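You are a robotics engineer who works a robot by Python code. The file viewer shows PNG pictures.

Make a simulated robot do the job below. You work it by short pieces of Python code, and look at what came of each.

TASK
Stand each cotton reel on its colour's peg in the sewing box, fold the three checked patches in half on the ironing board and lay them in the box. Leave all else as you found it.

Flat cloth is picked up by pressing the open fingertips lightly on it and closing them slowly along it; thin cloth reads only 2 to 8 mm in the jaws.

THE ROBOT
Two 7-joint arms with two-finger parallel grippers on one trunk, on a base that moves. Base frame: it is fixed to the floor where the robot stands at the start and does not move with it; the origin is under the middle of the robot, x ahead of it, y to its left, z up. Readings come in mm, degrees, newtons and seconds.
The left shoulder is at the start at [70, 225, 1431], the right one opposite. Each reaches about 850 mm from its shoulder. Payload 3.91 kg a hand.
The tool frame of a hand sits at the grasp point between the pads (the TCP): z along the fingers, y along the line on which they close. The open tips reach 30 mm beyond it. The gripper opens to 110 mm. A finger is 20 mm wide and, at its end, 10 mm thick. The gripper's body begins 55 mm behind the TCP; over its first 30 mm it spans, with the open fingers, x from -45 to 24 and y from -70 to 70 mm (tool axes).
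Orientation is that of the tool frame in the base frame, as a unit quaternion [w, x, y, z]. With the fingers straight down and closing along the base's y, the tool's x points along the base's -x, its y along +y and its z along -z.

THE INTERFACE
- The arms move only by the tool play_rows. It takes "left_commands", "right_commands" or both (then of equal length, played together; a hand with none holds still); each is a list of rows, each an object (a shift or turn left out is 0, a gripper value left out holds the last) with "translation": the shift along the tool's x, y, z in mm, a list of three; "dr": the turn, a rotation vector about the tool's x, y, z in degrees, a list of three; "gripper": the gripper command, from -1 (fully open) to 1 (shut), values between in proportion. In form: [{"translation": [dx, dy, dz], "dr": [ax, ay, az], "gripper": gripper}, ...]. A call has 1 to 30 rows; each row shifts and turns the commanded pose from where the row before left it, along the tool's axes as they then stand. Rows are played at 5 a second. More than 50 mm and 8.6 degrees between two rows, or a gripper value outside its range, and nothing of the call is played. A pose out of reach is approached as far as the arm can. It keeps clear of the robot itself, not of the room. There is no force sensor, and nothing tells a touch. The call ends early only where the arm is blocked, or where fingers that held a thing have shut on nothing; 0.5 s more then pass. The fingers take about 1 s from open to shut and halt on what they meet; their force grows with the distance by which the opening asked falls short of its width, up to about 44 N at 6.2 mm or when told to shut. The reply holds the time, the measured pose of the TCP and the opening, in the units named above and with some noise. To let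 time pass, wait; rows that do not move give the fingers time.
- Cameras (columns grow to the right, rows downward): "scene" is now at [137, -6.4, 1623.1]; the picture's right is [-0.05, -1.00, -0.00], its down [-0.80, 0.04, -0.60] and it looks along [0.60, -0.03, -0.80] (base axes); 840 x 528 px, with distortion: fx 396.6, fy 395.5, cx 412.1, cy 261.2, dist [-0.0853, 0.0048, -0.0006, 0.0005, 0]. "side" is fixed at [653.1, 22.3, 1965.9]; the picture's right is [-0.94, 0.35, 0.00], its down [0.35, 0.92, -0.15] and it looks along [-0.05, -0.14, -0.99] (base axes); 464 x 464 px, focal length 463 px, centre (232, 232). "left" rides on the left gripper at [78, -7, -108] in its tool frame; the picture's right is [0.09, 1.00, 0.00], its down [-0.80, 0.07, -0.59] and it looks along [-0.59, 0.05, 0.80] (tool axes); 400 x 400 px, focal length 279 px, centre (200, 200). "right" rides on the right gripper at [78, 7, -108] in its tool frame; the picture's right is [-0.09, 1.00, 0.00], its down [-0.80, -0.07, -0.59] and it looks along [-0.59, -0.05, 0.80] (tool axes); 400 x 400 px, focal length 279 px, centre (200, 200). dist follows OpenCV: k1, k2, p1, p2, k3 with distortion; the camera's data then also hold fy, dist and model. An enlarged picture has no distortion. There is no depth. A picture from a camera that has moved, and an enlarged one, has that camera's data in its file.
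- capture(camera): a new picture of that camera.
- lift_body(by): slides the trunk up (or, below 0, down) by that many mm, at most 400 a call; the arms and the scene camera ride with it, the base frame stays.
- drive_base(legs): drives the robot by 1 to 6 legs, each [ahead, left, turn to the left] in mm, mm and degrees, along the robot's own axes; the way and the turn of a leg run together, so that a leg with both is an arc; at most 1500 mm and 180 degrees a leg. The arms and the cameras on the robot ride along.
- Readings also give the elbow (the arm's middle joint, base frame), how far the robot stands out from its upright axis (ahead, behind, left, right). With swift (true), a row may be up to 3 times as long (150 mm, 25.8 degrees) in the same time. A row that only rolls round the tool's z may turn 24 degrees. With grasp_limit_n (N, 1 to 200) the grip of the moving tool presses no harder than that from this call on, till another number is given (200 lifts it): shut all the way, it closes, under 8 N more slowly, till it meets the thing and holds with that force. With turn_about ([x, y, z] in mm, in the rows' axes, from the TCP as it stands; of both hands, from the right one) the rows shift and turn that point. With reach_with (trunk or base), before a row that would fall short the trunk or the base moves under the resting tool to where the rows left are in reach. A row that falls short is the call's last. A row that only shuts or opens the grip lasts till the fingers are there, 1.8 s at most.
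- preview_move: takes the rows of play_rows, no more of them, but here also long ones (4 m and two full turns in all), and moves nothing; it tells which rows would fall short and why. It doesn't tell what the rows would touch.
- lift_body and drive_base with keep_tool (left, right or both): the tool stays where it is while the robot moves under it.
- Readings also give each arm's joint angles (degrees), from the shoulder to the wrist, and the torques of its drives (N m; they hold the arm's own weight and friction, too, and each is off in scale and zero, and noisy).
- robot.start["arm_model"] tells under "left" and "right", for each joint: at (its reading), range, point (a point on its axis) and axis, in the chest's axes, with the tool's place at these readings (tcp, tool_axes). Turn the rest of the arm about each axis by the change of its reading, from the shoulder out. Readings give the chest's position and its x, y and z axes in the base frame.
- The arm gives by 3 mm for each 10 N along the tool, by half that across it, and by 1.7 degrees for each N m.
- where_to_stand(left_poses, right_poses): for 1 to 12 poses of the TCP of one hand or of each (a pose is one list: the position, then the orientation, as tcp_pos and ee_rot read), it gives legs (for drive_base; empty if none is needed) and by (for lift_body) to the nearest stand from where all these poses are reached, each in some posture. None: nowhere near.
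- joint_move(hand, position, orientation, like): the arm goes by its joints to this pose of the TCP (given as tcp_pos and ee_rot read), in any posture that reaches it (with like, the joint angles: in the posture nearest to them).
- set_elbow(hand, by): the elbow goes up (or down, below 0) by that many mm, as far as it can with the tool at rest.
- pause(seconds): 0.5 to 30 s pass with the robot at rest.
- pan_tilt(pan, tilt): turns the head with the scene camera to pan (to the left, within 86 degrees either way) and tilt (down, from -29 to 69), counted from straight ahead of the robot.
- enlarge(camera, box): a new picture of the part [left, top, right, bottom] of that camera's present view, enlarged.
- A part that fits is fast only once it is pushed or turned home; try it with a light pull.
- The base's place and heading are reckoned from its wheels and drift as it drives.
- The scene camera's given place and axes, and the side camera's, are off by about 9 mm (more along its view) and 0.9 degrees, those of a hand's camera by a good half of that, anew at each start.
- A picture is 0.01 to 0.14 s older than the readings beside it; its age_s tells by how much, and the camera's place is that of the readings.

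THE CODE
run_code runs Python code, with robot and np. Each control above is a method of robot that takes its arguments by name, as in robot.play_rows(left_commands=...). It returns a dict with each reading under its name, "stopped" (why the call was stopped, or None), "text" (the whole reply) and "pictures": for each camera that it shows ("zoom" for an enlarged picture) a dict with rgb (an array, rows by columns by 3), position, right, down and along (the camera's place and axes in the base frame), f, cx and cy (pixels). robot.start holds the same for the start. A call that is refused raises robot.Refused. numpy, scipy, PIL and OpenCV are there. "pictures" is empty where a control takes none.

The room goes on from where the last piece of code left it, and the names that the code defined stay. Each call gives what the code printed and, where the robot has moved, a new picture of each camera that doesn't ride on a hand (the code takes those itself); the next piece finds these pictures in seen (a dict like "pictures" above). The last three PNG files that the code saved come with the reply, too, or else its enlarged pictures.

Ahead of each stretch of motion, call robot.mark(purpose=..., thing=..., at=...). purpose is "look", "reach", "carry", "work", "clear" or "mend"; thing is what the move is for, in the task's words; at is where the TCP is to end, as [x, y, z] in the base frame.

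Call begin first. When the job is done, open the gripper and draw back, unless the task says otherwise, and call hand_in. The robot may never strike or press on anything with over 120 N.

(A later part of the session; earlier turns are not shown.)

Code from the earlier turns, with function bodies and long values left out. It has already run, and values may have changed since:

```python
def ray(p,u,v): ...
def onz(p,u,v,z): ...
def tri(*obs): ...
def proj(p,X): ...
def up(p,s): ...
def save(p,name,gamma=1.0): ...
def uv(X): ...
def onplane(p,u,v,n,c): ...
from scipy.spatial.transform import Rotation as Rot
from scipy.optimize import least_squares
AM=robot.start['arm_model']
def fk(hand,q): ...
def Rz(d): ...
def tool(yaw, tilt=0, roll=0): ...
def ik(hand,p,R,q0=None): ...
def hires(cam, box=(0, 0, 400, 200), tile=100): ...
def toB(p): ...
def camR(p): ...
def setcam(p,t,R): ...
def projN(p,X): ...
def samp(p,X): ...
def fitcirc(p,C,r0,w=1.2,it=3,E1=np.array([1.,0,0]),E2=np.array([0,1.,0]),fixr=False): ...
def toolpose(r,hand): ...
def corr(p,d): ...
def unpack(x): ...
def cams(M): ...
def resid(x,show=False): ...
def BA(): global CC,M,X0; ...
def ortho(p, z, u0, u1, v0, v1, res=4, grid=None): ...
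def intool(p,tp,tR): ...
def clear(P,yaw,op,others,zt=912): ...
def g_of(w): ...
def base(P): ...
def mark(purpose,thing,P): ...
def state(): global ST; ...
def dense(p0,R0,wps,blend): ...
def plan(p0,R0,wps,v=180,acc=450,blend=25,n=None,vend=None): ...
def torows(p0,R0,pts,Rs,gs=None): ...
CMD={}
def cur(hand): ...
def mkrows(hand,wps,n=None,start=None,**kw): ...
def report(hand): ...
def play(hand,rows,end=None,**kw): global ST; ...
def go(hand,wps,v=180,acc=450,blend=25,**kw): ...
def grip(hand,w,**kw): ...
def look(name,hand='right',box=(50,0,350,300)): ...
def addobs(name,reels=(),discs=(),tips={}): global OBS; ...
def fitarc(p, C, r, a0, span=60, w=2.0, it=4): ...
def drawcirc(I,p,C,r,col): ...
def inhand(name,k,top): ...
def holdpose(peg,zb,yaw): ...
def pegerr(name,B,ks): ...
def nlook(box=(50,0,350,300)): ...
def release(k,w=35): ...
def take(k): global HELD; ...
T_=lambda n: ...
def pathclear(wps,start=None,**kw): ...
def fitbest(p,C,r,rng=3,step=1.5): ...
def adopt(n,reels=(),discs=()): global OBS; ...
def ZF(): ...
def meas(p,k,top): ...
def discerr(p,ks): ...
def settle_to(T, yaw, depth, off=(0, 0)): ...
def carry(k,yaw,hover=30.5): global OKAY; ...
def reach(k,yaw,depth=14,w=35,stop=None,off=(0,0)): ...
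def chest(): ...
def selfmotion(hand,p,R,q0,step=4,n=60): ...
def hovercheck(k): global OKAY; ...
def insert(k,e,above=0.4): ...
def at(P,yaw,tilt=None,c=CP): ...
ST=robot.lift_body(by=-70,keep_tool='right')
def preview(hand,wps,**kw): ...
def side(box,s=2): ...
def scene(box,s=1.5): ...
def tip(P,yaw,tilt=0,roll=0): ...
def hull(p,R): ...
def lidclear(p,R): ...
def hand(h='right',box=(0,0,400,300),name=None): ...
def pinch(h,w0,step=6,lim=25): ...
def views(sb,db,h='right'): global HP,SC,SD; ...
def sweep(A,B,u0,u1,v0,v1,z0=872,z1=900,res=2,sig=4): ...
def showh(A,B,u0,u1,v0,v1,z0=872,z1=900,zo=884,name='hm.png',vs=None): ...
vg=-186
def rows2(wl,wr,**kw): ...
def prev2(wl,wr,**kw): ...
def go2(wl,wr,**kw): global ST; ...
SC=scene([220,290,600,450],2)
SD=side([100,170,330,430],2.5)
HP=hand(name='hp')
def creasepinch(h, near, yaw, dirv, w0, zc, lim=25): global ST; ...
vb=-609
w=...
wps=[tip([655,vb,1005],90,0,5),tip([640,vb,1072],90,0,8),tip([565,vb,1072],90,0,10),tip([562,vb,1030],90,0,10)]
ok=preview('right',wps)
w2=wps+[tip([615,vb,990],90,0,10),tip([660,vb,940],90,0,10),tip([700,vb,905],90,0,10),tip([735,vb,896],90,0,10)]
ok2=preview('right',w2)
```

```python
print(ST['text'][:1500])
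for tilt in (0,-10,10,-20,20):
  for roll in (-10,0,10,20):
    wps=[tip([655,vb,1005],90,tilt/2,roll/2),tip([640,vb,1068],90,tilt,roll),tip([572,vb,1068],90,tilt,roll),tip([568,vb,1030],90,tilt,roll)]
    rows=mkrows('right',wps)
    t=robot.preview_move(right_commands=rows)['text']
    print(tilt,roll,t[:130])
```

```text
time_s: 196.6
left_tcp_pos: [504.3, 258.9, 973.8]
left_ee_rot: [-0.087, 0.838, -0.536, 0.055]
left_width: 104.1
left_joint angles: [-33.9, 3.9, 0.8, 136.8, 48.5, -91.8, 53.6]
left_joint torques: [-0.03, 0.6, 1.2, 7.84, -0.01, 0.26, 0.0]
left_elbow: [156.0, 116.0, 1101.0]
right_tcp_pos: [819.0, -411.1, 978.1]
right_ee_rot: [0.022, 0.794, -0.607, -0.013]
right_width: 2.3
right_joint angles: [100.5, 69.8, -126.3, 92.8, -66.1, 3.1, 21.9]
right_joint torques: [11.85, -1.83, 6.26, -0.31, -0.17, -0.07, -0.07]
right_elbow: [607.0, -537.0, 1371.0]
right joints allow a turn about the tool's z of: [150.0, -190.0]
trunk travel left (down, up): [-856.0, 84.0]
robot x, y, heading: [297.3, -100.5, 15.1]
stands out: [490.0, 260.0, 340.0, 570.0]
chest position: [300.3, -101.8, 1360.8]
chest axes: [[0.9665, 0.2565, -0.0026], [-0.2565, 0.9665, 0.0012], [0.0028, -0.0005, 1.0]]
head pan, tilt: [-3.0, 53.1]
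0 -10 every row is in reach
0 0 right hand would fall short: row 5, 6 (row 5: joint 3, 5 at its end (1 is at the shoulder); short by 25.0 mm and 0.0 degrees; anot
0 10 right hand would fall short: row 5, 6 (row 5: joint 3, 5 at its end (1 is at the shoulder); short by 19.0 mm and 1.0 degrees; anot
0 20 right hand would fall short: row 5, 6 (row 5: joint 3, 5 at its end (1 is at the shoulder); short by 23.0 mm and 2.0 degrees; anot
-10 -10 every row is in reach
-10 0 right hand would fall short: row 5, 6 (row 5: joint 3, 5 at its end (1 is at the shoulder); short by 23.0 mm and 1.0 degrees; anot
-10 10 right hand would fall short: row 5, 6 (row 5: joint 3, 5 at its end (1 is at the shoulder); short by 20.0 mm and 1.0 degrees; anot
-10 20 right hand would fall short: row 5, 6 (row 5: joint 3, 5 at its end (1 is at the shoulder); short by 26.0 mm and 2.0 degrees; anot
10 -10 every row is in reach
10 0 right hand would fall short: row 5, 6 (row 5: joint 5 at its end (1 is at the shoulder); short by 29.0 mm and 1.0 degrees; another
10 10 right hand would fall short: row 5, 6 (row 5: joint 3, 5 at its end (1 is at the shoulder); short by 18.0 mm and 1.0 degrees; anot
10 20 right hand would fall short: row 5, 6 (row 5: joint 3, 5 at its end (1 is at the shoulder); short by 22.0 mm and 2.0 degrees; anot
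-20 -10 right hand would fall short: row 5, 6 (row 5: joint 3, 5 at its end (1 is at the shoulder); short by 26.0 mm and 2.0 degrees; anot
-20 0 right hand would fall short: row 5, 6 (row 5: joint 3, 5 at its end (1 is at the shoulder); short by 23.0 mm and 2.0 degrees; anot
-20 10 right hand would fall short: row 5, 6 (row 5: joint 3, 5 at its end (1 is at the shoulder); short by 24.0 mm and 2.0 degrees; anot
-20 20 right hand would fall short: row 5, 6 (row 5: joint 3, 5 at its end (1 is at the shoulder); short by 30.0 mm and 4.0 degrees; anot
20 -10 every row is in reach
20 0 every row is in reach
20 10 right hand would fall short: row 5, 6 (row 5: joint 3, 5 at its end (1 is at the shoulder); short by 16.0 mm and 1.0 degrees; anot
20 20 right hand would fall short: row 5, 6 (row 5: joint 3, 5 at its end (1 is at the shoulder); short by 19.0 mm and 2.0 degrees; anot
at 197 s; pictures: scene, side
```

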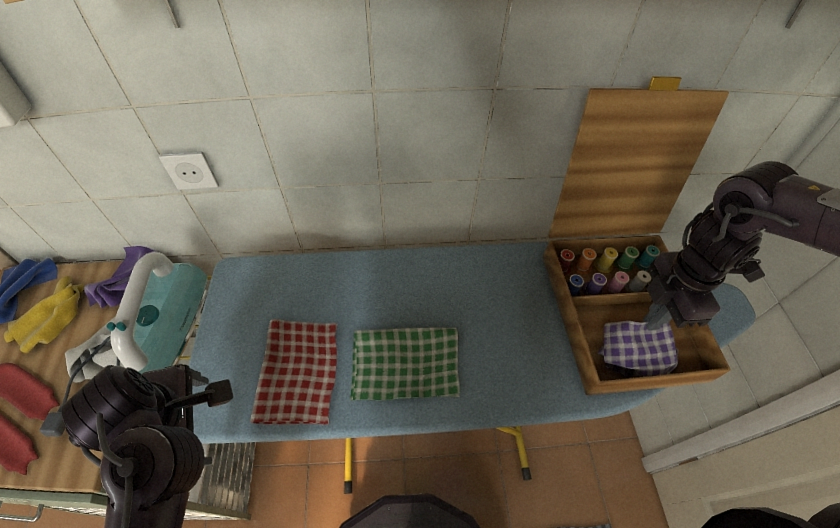

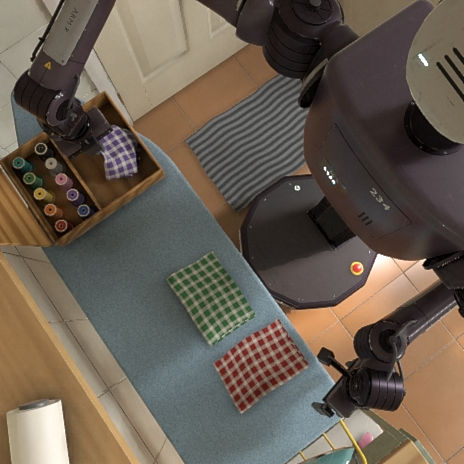

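```python
def tochest(p,R,ch=None):
    c,C=ch or chest(); return C.T@(p-c), C.T@R
def manifold(hand,p,R,ch=None,j=2,vals=np.arange(-150,151,15)):
    pc,Rc=tochest(p,R,ch); m=AM[hand]; lo,hi=np.array(m['range']).T
    out=[]
    for val in vals:
        best=None
        for q0 in ([100,70,val,93,-66,3,22],[20,30,val,95,28,-100,20],[60,60,val,95,-60,-70,20]):
            q0=np.array(q0,float)
            def f(q):
                P,RR,_=fk(hand,q); return np.r_[P-pc,5*np.degrees(Rot.from_matrix(RR@Rc.T).as_rotvec()),5*(q[j]-val)]
            s=least_squares(f,q0)
            if np.linalg.norm(s.fun)<1:
                q=(s.x+180)%360-180; mar=np.min(np.minimum(q-lo,hi-q))
                if best is None or mar>best[0]: best=(mar,q)
        if best: out.append(best)
    return out
for name,(p,R) in [('now',cur('right')),('hi',tip([565,vb,1070],90,0,10)),('end',tip([735,vb,896],90,0,10))]:
    print(name)
    for mar,q in manifold('right',p,R): print('  %.0f'%mar,np.round(q), np.round(fk('right',q)[2][3]))
```

```text
now
  -3 [ 116.   62. -150.   94.  -55.   11.   28.] [ 206. -484.   50.]
  12 [ 106.   67. -135.   92.  -63.    6.   23.] [ 193. -494.   24.]
  16 [  95.   70. -120.   91.  -68.    2.   21.] [ 184. -499.    3.]
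  12 [  84.   72. -105.   90.  -72.   -1.   18.] [ 177. -502.  -16.]
  8 [ 72.  72. -90.  89. -76.  -4.  16.] [ 172. -502.  -33.]
  4 [ 61.  72. -75.  88. -80.  -8.  15.] [ 167. -502.  -50.]
  1 [ 49.  70. -60.  87. -83. -12.  13.] [ 162. -499.  -69.]
  -4 [ 39.  67. -45.  86. -88. -17.  11.] [ 158. -494.  -91.]
  -10 [ 30.  62. -30.  84. -94. -23.  10.] [ 155. -484. -119.]
  -16 [  12.   39.  -15.   87.   86. -131. -168.] [ 134. -410. -225.]
  9 [-54. 138.   0.  97. -27.  21.  44.] [ 257. -423.  117.]
  1 [   6.   16.   15.   97.   34. -114. -140.] [ 115. -312. -282.]
  3 [   9.    5.   30.   98.   -4. -112. -117.] [ 130. -261. -290.]
  0 [  17.   -2.   45.   96.  -41. -115.  -94.] [ 170. -225. -281.]
  -8 [  29.   -7.   60.   90.  -71. -123.  -78.] [ 220. -203. -256.]
  -11 [ 62. -14.  75.  84.  95. -25. 112.] [ 328. -169. -135.]
  -1 [ 72. -15.  90.  87.  85. -14. 109.] [ 346. -163.  -87.]
  9 [ 84. -14. 105.  90.  74.  -3. 104.] [ 359. -169.  -35.]
  13 [ 95. -10. 120.  93.  61.   7.  97.] [ 364. -190.   20.]
  12 [107.  -2. 135.  95.  44.  16.  88.] [ 357. -229.   75.]
  -3 [117.  10. 150.  98.  23.  22.  74.] [ 334. -287.  119.]
hi
  -16 [ 151.   91. -150.  114. -100.    3.   23.] [  83. -523.   -4.]
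  -16 [ 135.   91. -135.  114. -100.    4.   23.] [  82. -523.   -2.]
  -15 [ 120.   91. -120.  114.  -99.    4.   23.] [  82. -523.   -0.]
  -15 [ 105.   91. -105.  114.  -99.    4.   23.] [  82. -523.    0.]
  -15 [ 90.  91. -90. 114. -99.   4.  23.] [  82. -523.    1.]
  -15 [ 75.  91. -75. 114. -99.   4.  23.] [  82. -523.    2.]
  -15 [ 60.  91. -60. 114. -99.   4.  23.] [  82. -523.    3.]
  -15 [ 44.  91. -45. 114. -99.   4.  23.] [  82. -523.    4.]
  -14 [ 29.  91. -30. 114. -98.   5.  23.] [  82. -523.    6.]
  -13 [ 13.  92. -15. 115. -97.   5.  23.] [  82. -523.   13.]
  -47 [ -19.   74.    0.  116.   91. -162. -156.] [  58. -511.  -85.]
  -32 [ -14.   45.   15.  120.   57. -147. -148.] [  36. -441. -205.]
  -16 [ -29.   89.   30.  114. -100.    3.   23.] [  83. -523.   -4.]
  -25 [  12.   -2.   45.  123.  -22. -140. -118.] [ 144. -229. -289.]
  -30 [  28.  -12.   60.  121.  -49. -145. -108.] [ 215. -176. -256.]
  -20 [ 75. -17.  75. 113. 104.   1.  84.] [ 350. -156.  -71.]
  -24 [-90.  89.  90. 114. -99.   4.  23.] [  82. -523.    1.]
  6 [106. -17. 105. 118.  72.  18.  79.] [ 348. -153.   76.]
  12 [122. -11. 120. 121.  52.  26.  73.] [ 323. -180.  150.]
  12 [138.   0. 135. 122.  26.  31.  63.] [ 275. -237.  216.]
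  -3 [154.  20. 150. 123. -11.  33.  49.] [ 200. -337.  244.]
end
  -3 [  98.   42. -150.   68.  -48.   29.   30.] [ 296. -415.   17.]
  12 [  92.   46. -135.   65.  -59.   22.   22.] [ 284. -429.   -6.]
  17 [  84.   49. -120.   62.  -67.   15.   15.] [ 274. -438.  -29.]
  10 [  77.   50. -105.   59.  -74.    7.   10.] [ 265. -442.  -51.]
  5 [ 69.  51. -90.  57. -79.  -1.   6.] [ 257. -443.  -71.]
  0 [ 62.  50. -75.  54. -84. -10.   2.] [ 251. -441.  -92.]
  -4 [ 55.  48. -60.  52. -88. -19.  -1.] [ 245. -436. -112.]
  -8 [ 49.  45. -45.  49. -92. -30.  -4.] [ 242. -427. -132.]
  -12 [ 44.  42. -30.  47. -96. -42.  -7.] [ 240. -415. -151.]
  -7 [  31.   24.  -15.   53.   86. -118. -179.] [ 225. -341. -225.]
  6 [  23.   19.    0.   66.   57. -109. -156.] [ 197. -323. -251.]
  9 [  19.   14.   15.   74.   16. -106. -125.] [ 179. -300. -267.]
  8 [  22.    9.   30.   72.  -30. -107.  -91.] [ 193. -283. -265.]
  1 [  33.    9.   45.   58.  -77. -114.  -54.] [ 238. -285. -238.]
  -10 [ 56.  -2.  60.  48.  94. -37. 139.] [ 321. -232. -158.]
  -5 [ 62.  -4.  75.  51.  89. -22. 135.] [ 334. -223. -134.]
  1 [ 69.  -5.  90.  55.  83.  -8. 130.] [ 347. -219. -105.]
  9 [ 77.  -4. 105.  59.  75.   5. 124.] [ 357. -222.  -72.]
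  19 [ 85.  -1. 120.  63.  65.  17. 116.] [ 363. -233.  -37.]
  12 [ 92.   3. 135.  68.  50.  28. 104.] [ 365. -253.    0.]
  -3 [100.  10. 150.  72.  31.  35.  89.] [ 358. -283.   33.]
at 197 s; pictures: none, as the robot has not moved
```

```python
def marg(hand,p,R,ch,q0=(100,70,-120,93,-66,3,22)):
    pc,Rc=tochest(p,R,ch); q,e=ik(hand,pc,Rc,q0); lo,hi=np.array(AM[hand]['range']).T
    return np.round(q),round(e,1),round(np.min(np.minimum(q-lo,hi-q)))
c0,C0=chest()
for dz in (0,40,80):
    ch=(c0+[0,0,dz],C0); print('trunk',dz)
    for name,(p,R) in [('hi r0',tip([560,vb,1068],90,0,0)),('hi r10',tip([565,vb,1068],90,0,10)),('hi r0 t15',tip([560,vb,1068],90,15,0)),('mid',tip([562,vb,1030],90,0,5)),('end',tip([735,vb,896],90,0,10)),('g',tip([725,vg,880],90,0,0)),('g up',tip([660,vg,1020],90,0,0)),('g way',tip([560,-420,1030],90,0,0))]:
        print('   ',name,*marg('right',p,R,ch))
```

```text
trunk 0
    hi r0 [ 23. 113. -37. 126. -67.  10.  26.] 0.0 17
    hi r10 [ 134.   78. -147.  110.  -84.    9.   27.] 48.6 0
    hi r0 t15 [ 37. 111. -52. 117. -67.  24.  15.] 0.0 17
    mid [  1. 110. -23. 121. -66.   9.  27.] 0.0 18
    end [  83.   49. -118.   62.  -68.   14.   15.] 0.0 16
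    g [  79.    8. -112.   74.  -65.   -4.   68.] 0.0 19
    g up [ 105.   12. -116.  105.  -65.    9.   92.] 0.0 19
    g way [ 112.   68. -124.  139.  -75.   -5.   68.] 0.0 5
trunk 40
    hi r0 [ 38. 104. -54. 123. -72.   1.  23.] 0.0 12
    hi r10 [ 132.   83. -147.  110.  -84.    4.   24.] 21.8 0
    hi r0 t15 [ 52. 105. -69. 114. -69.  17.  12.] 0.0 15
    mid [ 66.  94. -83. 115. -79.  -4.  21.] 0.0 5
    end [  76.   46. -115.   55.  -66.   13.   12.] 0.0 18
    g [  72.    6. -110.   67.  -64.   -8.   62.] 0.0 20
    g up [  98.   12. -116.  102.  -65.    3.   89.] 0.0 19
    g way [  99.   68. -120.  135.  -72.  -12.   64.] 0.0 9
trunk 80
    hi r0 [ 65.  99. -84. 120. -72.  -6.  20.] 0.0 12
    hi r10 [  94.   88. -110.  110.  -84.   -2.   22.] 0.0 0
    hi r0 t15 [ 68. 101. -89. 111. -67.  12.   9.] 0.0 17
    mid [  77.   91. -101.  112.  -72.   -7.   20.] 0.0 12
    end [  69.   41. -112.   45.  -63.   14.    9.] 0.0 21
    g [  65.    5. -106.   59.  -62.  -12.   54.] 0.0 22
    g up [  91.   12. -115.   97.  -65.   -2.   85.] 0.0 19
    g way [  87.   67. -115.  131.  -69.  -19.   60.] 0.0 13
at 197 s; pictures: none, as the robot has not moved
```

```python
p,R=cur('right')
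mark('mend','purple checked patch',p+[0,0,78])
ST=robot.lift_body(by=78); CMD.clear(); print(ST['stopped'],ST['chest position'],ST['right_width'],ST['right_joint angles'],cur('right')[0],cur('left')[0])
wps=[tip([650,vb,1070],90,0,0),tip([565,vb,1070],90,0,0),tip([560,vb,1030],90,0,0)]
ok=preview('right',wps)
w2=wps+[tip([615,vb,990],90,0,3),tip([660,vb,940],90,0,8),tip([700,vb,905],90,0,10),tip([735,vb,896],90,0,10)]
ok2=preview('right',w2)
if ok and ok2:
    mark('mend','purple checked patch',wps[-1][0])
    go('right',wps,v=150,acc=350,blend=25)
views([560,290,780,480],[10,70,175,235])
```

```text
None [300.4, -102.2, 1439.1] 2.3 [99.1, 69.9, -124.7, 92.5, -66.6, 2.8, 21.7] [ 684.8 -609.3 1055.3] [ 554.2  118.8 1051.5]
  preview: every row is in reach
  preview: every row is in reach
right t=201.8 pos [ 559.8 -608.3 1060.7] w 2.3 stopped None err [-0.2  0.7  0.7] [0.18, 0.14, -0.3] q [100.2, 98.0, -122.7, 116.7, -70.2, -11.0, 17.3]
at 202 s; pictures: scene, side, hp.png, sc.png, sd.png
```

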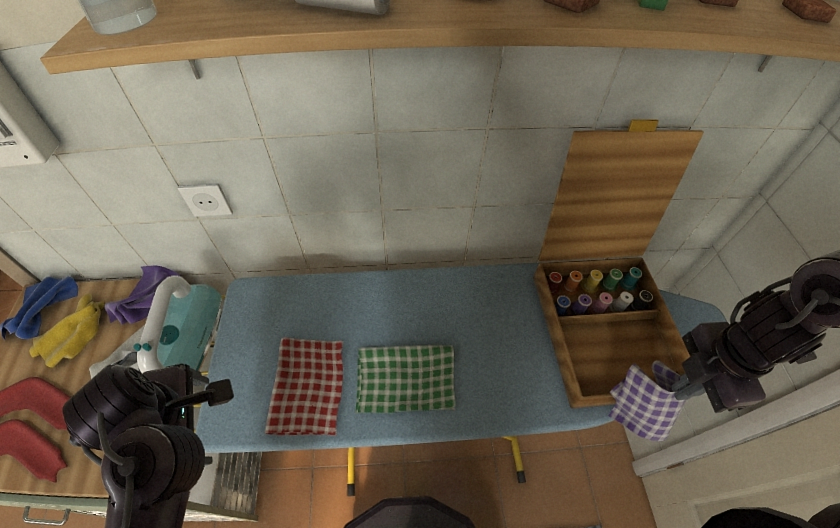

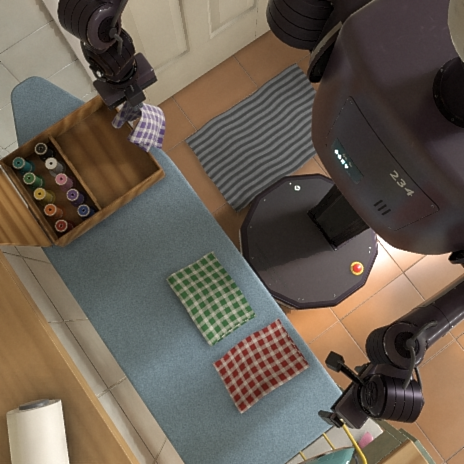

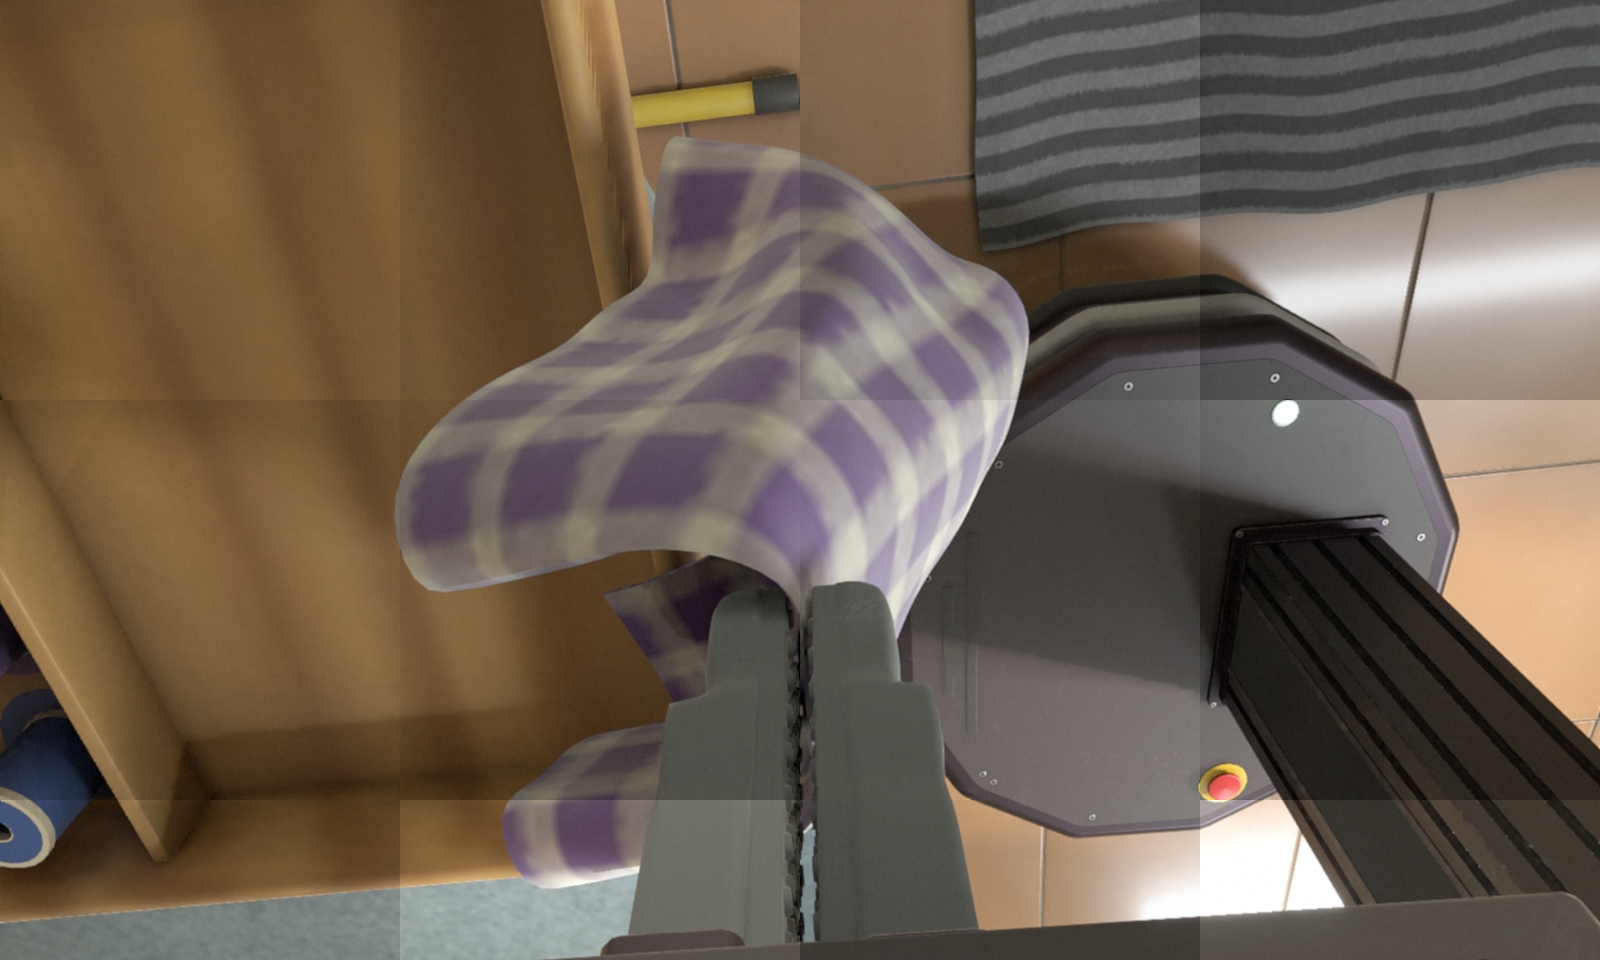

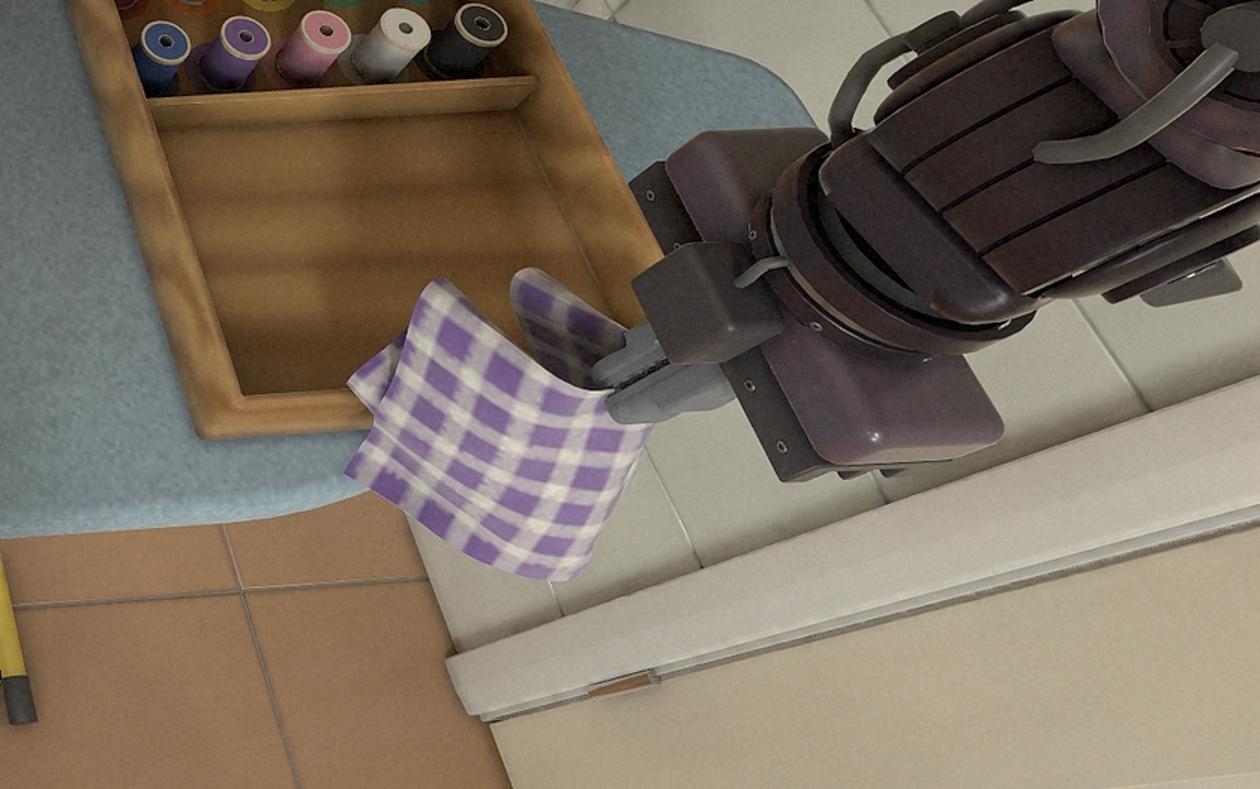

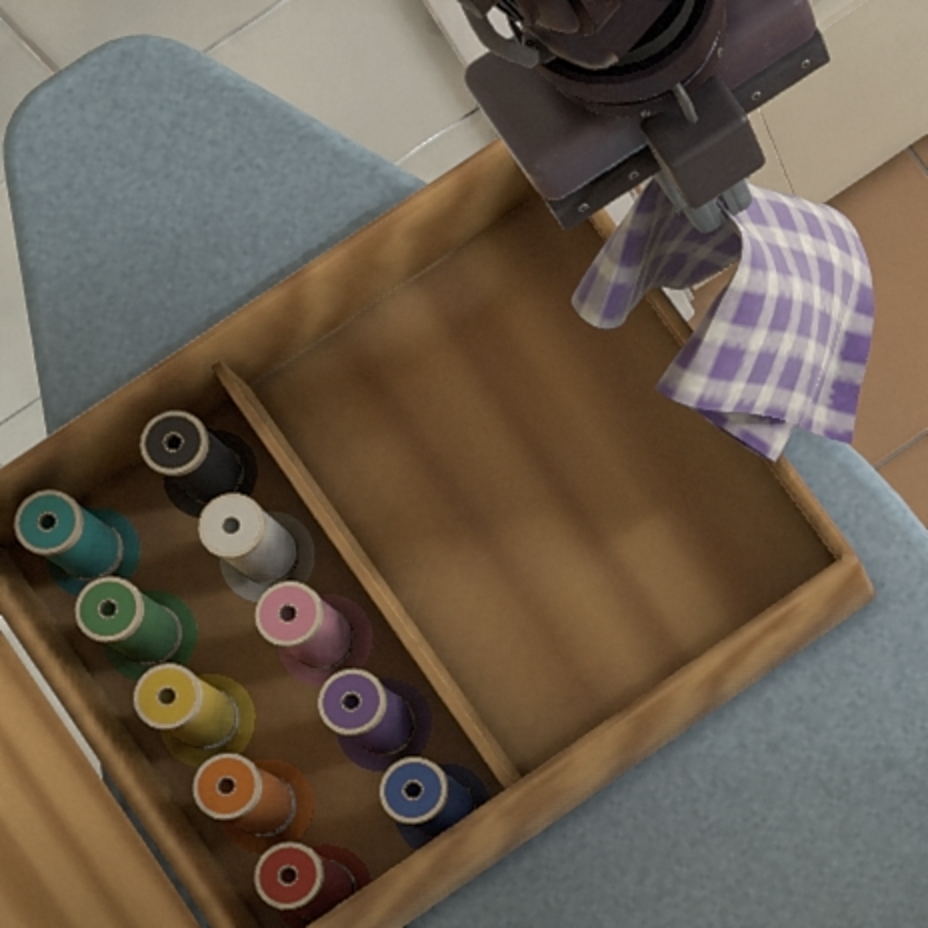

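```python
print(HP['rgb'].shape,SC['rgb'].shape,SD['rgb'].shape)
print('inner left',tri((HP,605,594),(SC,347,383),(SD,775,461)))
print('inner left b',tri((SC,347,383),(SD,775,461)))
print('outer left',tri((SC,344,473),(SD,852,443)))
print('crease left',tri((SC,437,279),(SD,660,390)))
print('right corner on rim?',onz(HP,678,139,934),onz(HP,678,139,910))
print('rim',onz(SD,858,560,934),onz(SD,838,558,934))
```

```text
(960, 1600, 3) (789, 1260, 3) (928, 928, 3)
inner left (array([ 604.6, -558.6,  909.9]), [10.317531781516756, 1.04482797156105, 11.289641374005372])
inner left b (array([ 595.5, -540.9,  944.6]), [0.12263930974705602, 0.12263930974691573])
outer left (array([ 563.1, -541.2,  912.3]), [0.00015439039487909805, 0.0001543903951813769])
crease left (array([ 619.1, -563.6, 1010.9]), [1.3144176103943863, 1.3144176103943888])
right corner on rim? [ 577.3 -663.1  934. ] [ 579.6 -660.7  910. ]
rim [ 590.5 -490.   934. ] [ 596.8 -495.4  934. ]
at 202 s; pictures: none, as the robot has not moved
```

```python
wps=[tip([522,vb,1035],90,0,0),tip([525,vb,1000],90,0,0),tip([560,vb,988],90,0,0)]
w2=wps+[tip([615,vb,968],90,0,3),tip([660,vb,935],90,0,8),tip([700,vb,905],90,0,10),tip([735,vb,896],90,0,10)]
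ok2=preview('right',w2)
if ok2:
    mark('mend','purple checked patch',wps[-1][0])
    go('right',wps,v=120,acc=350,blend=20)
views([560,290,780,480],[10,70,175,235])
```

```text
preview: every row is in reach
right t=203.8 pos [ 559.6 -608.  1019.4] w 2.3 stopped None err [-0.4  1.   1.4] [0.18, 0.14, -0.3] q [90.8, 93.3, -122.9, 112.7, -60.0, -11.7, 16.4]
at 204 s; pictures: scene, side, hp.png, sc.png, sd.png
```

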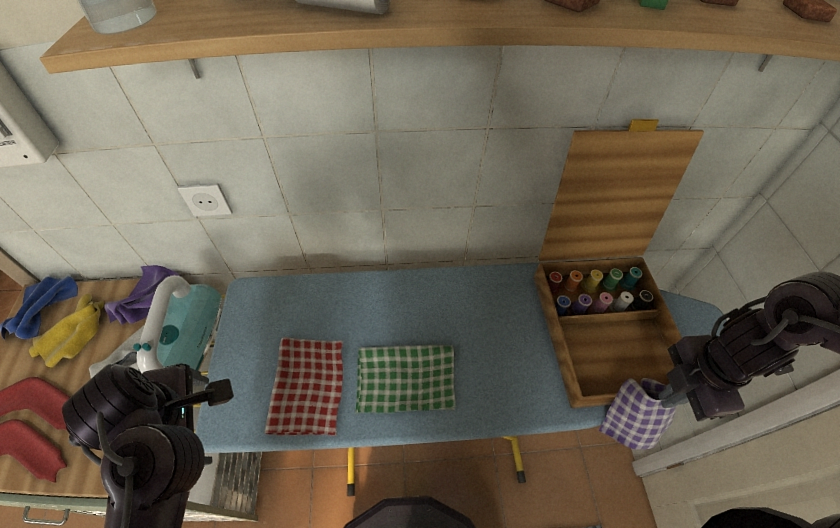

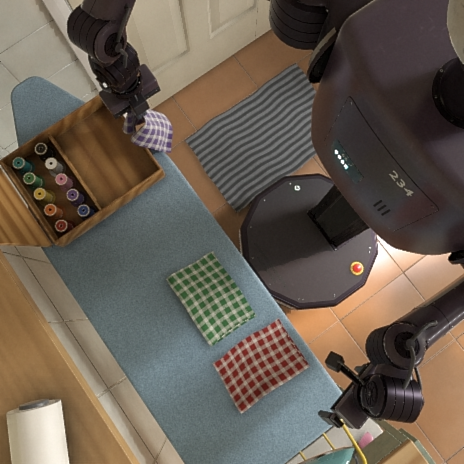

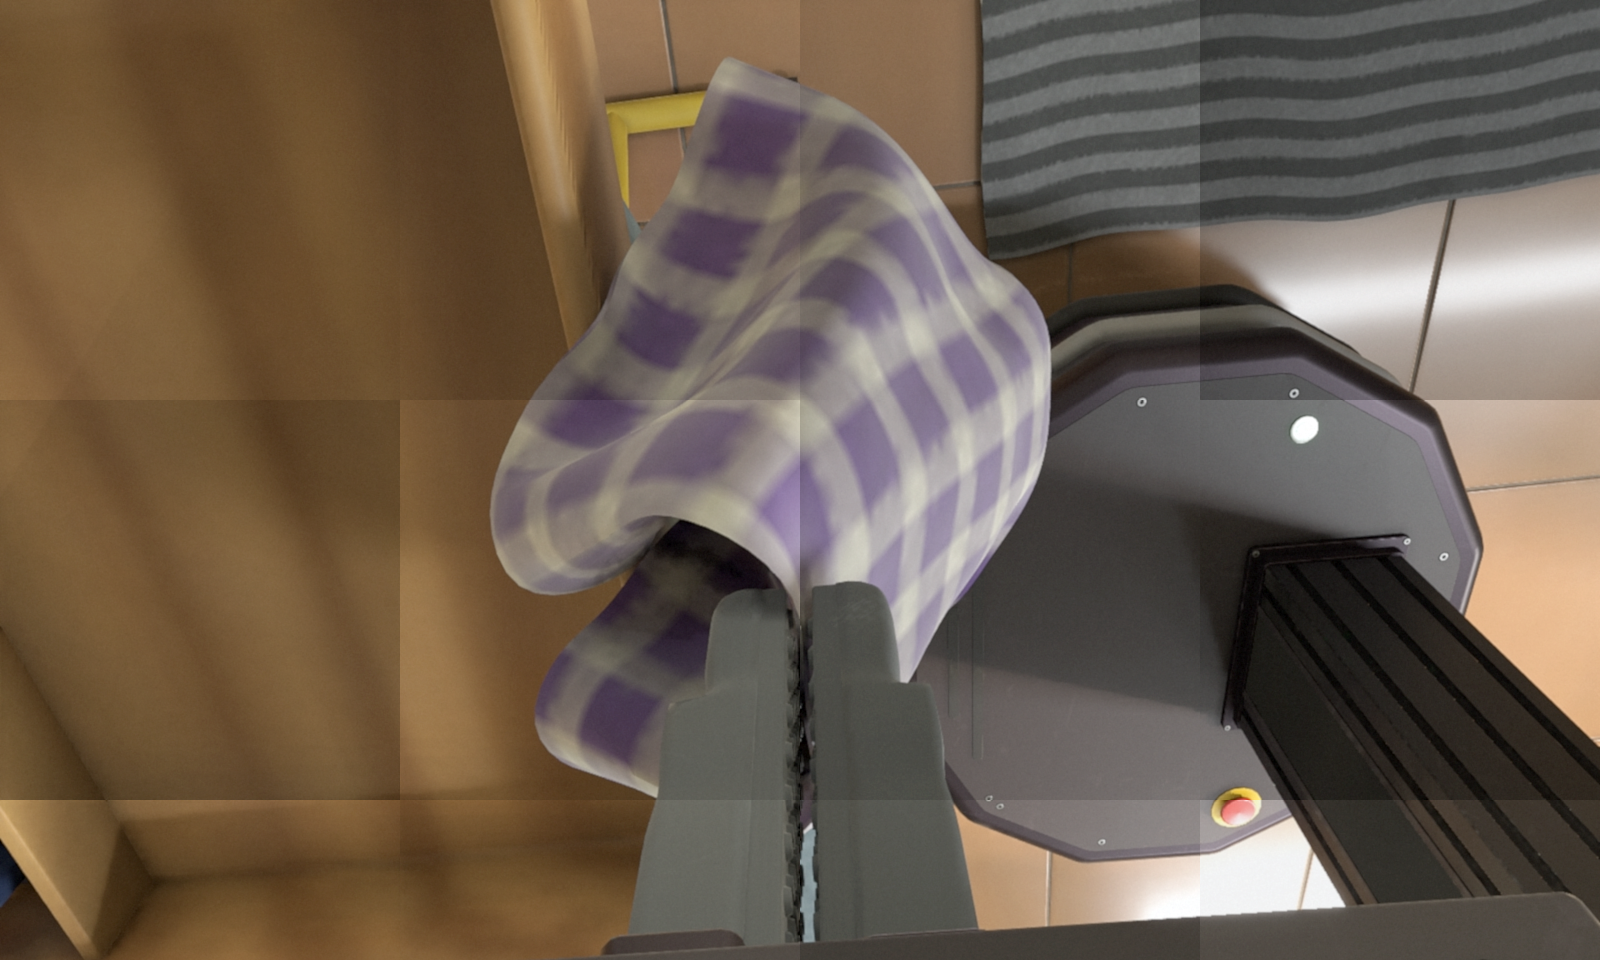

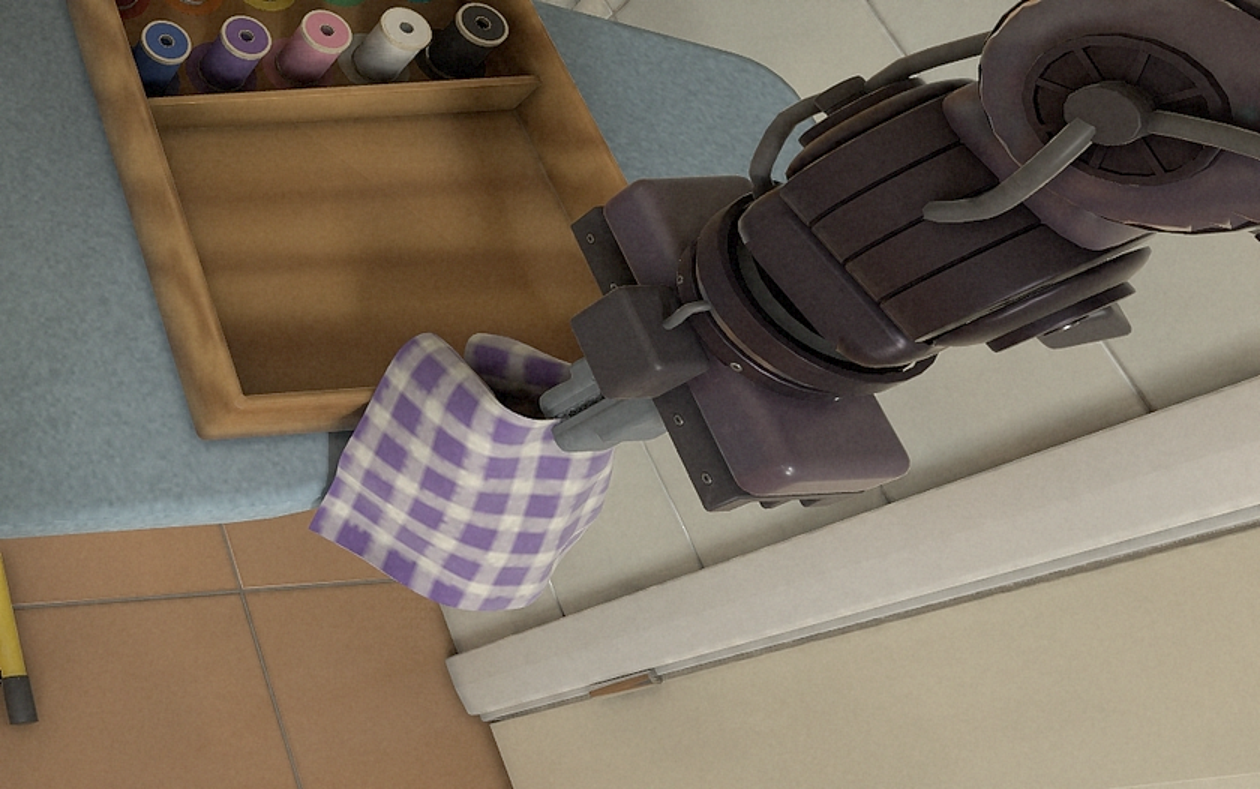

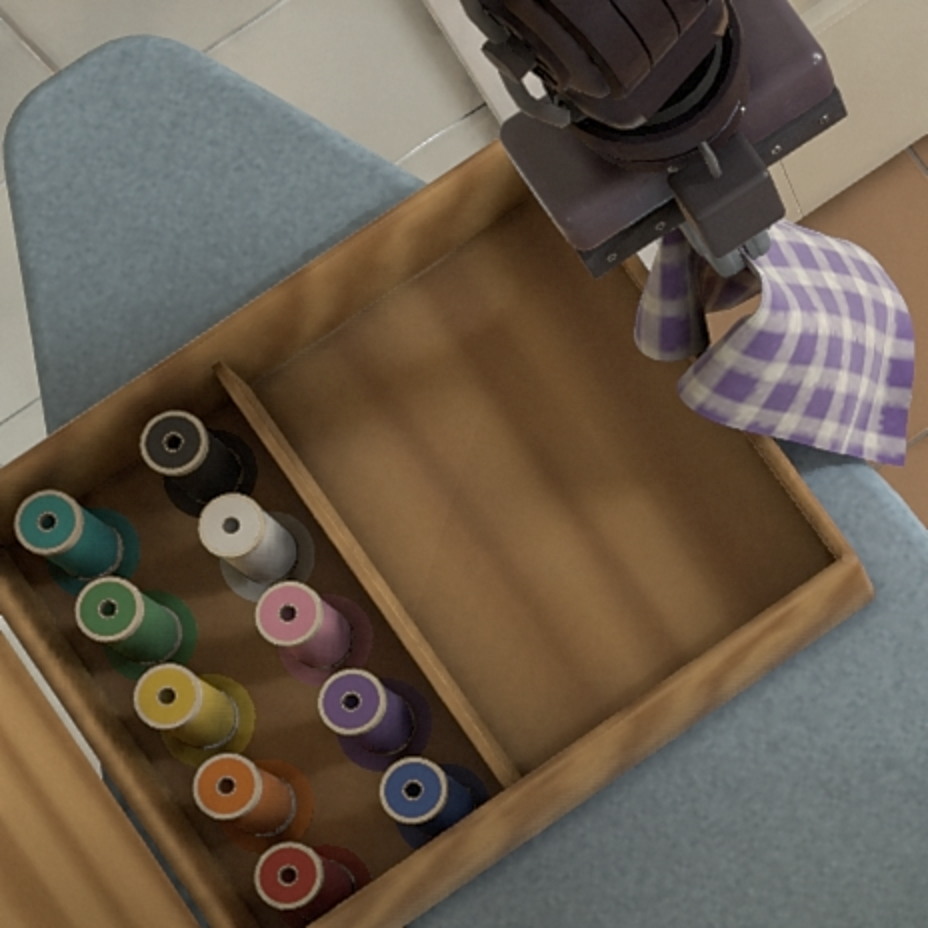

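```python
wps=[tip([605,vb,1010],90,0,3),tip([645,vb,997],90,0,10),tip([672,vb,965],90,0,18)]
w2=wps+[tip([700,vb,910],90,0,18),tip([735,vb,896],90,0,15)]
ok2=preview('right',w2)
if ok2:
    mark('carry','purple checked patch',wps[-1][0])
    go('right',wps,v=100,acc=300,blend=20)
views([540,270,760,460],[10,70,175,235])
```

```text
preview: every row is in reach
right t=206.4 pos [ 681.1 -607.8  994.6] w 2.3 stopped None err [-0.2  1.2  1.1] [-0.12, -0.26, 0.07] q [83.3, 53.5, -119.8, 70.1, -72.4, 13.0, 16.7]
at 207 s; pictures: scene, side, hp.png, sc.png, sd.png
```

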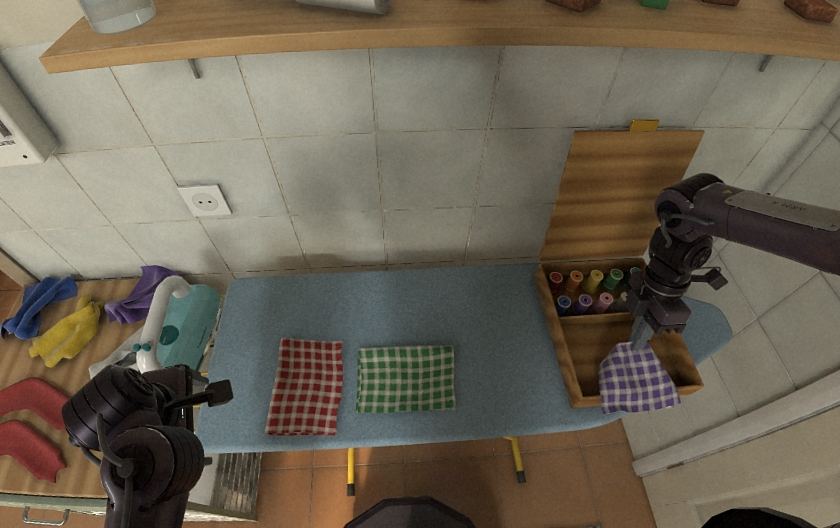

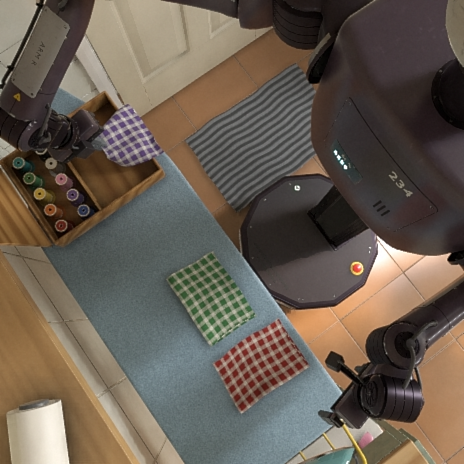

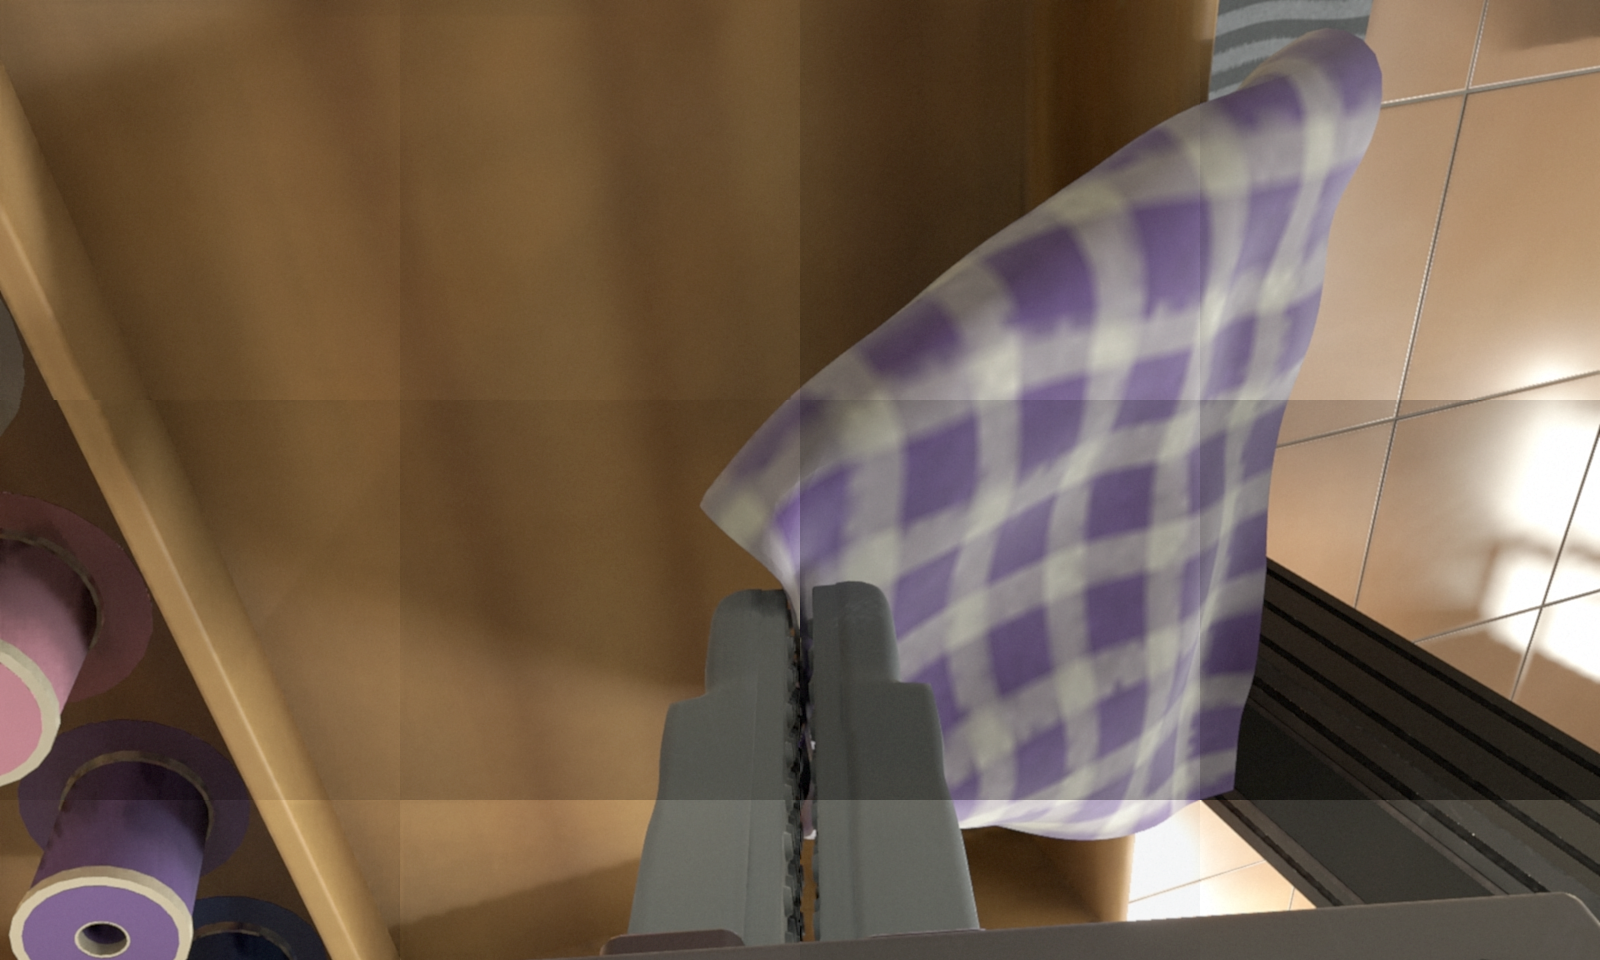

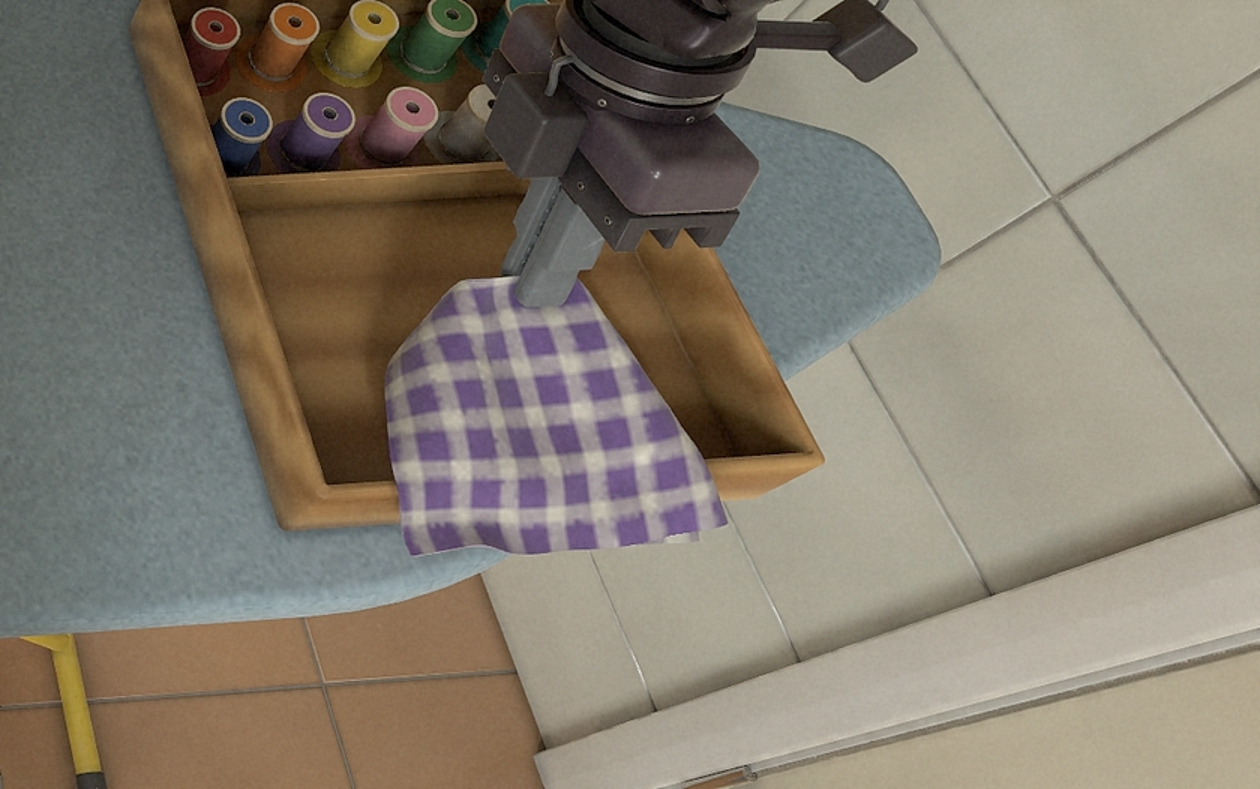

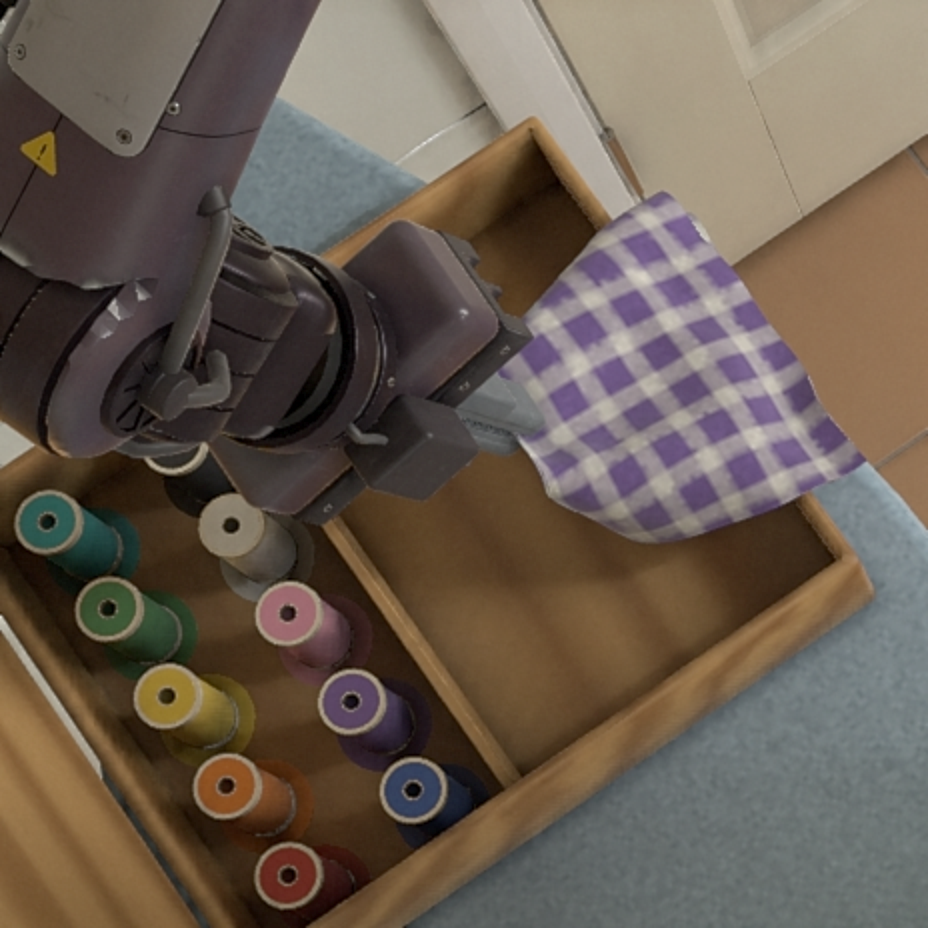

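```python
wps=[tip([690,vb,1025],90,0,6),tip([730,vb,1022],90,0,0)]
w2=wps+[tip([728,vb,1005],90,0,0),tip([700,vb,980],90,0,-3),tip([668,vb,940],90,0,-10),tip([645,vb,893],90,0,-18)]
ok2=preview('right',w2); print(pathclear(w2))
if ok2:
    mark('mend','purple checked patch',wps[-1][0])
    go('right',wps,v=120,acc=300,blend=20)
views([540,250,760,440],[10,70,175,235])
```

```text
preview: every row is in reach
124.5
right t=208.4 pos [ 730.2 -607.9 1053.7] w 2.3 stopped None err [0.2 1.1 1.7] [-0.02, -0.16, -0.05] q [92.4, 65.2, -116.6, 84.5, -65.5, 3.1, 19.6]
at 210 s; pictures: scene, side, hp.png, sc.png, sd.png
```

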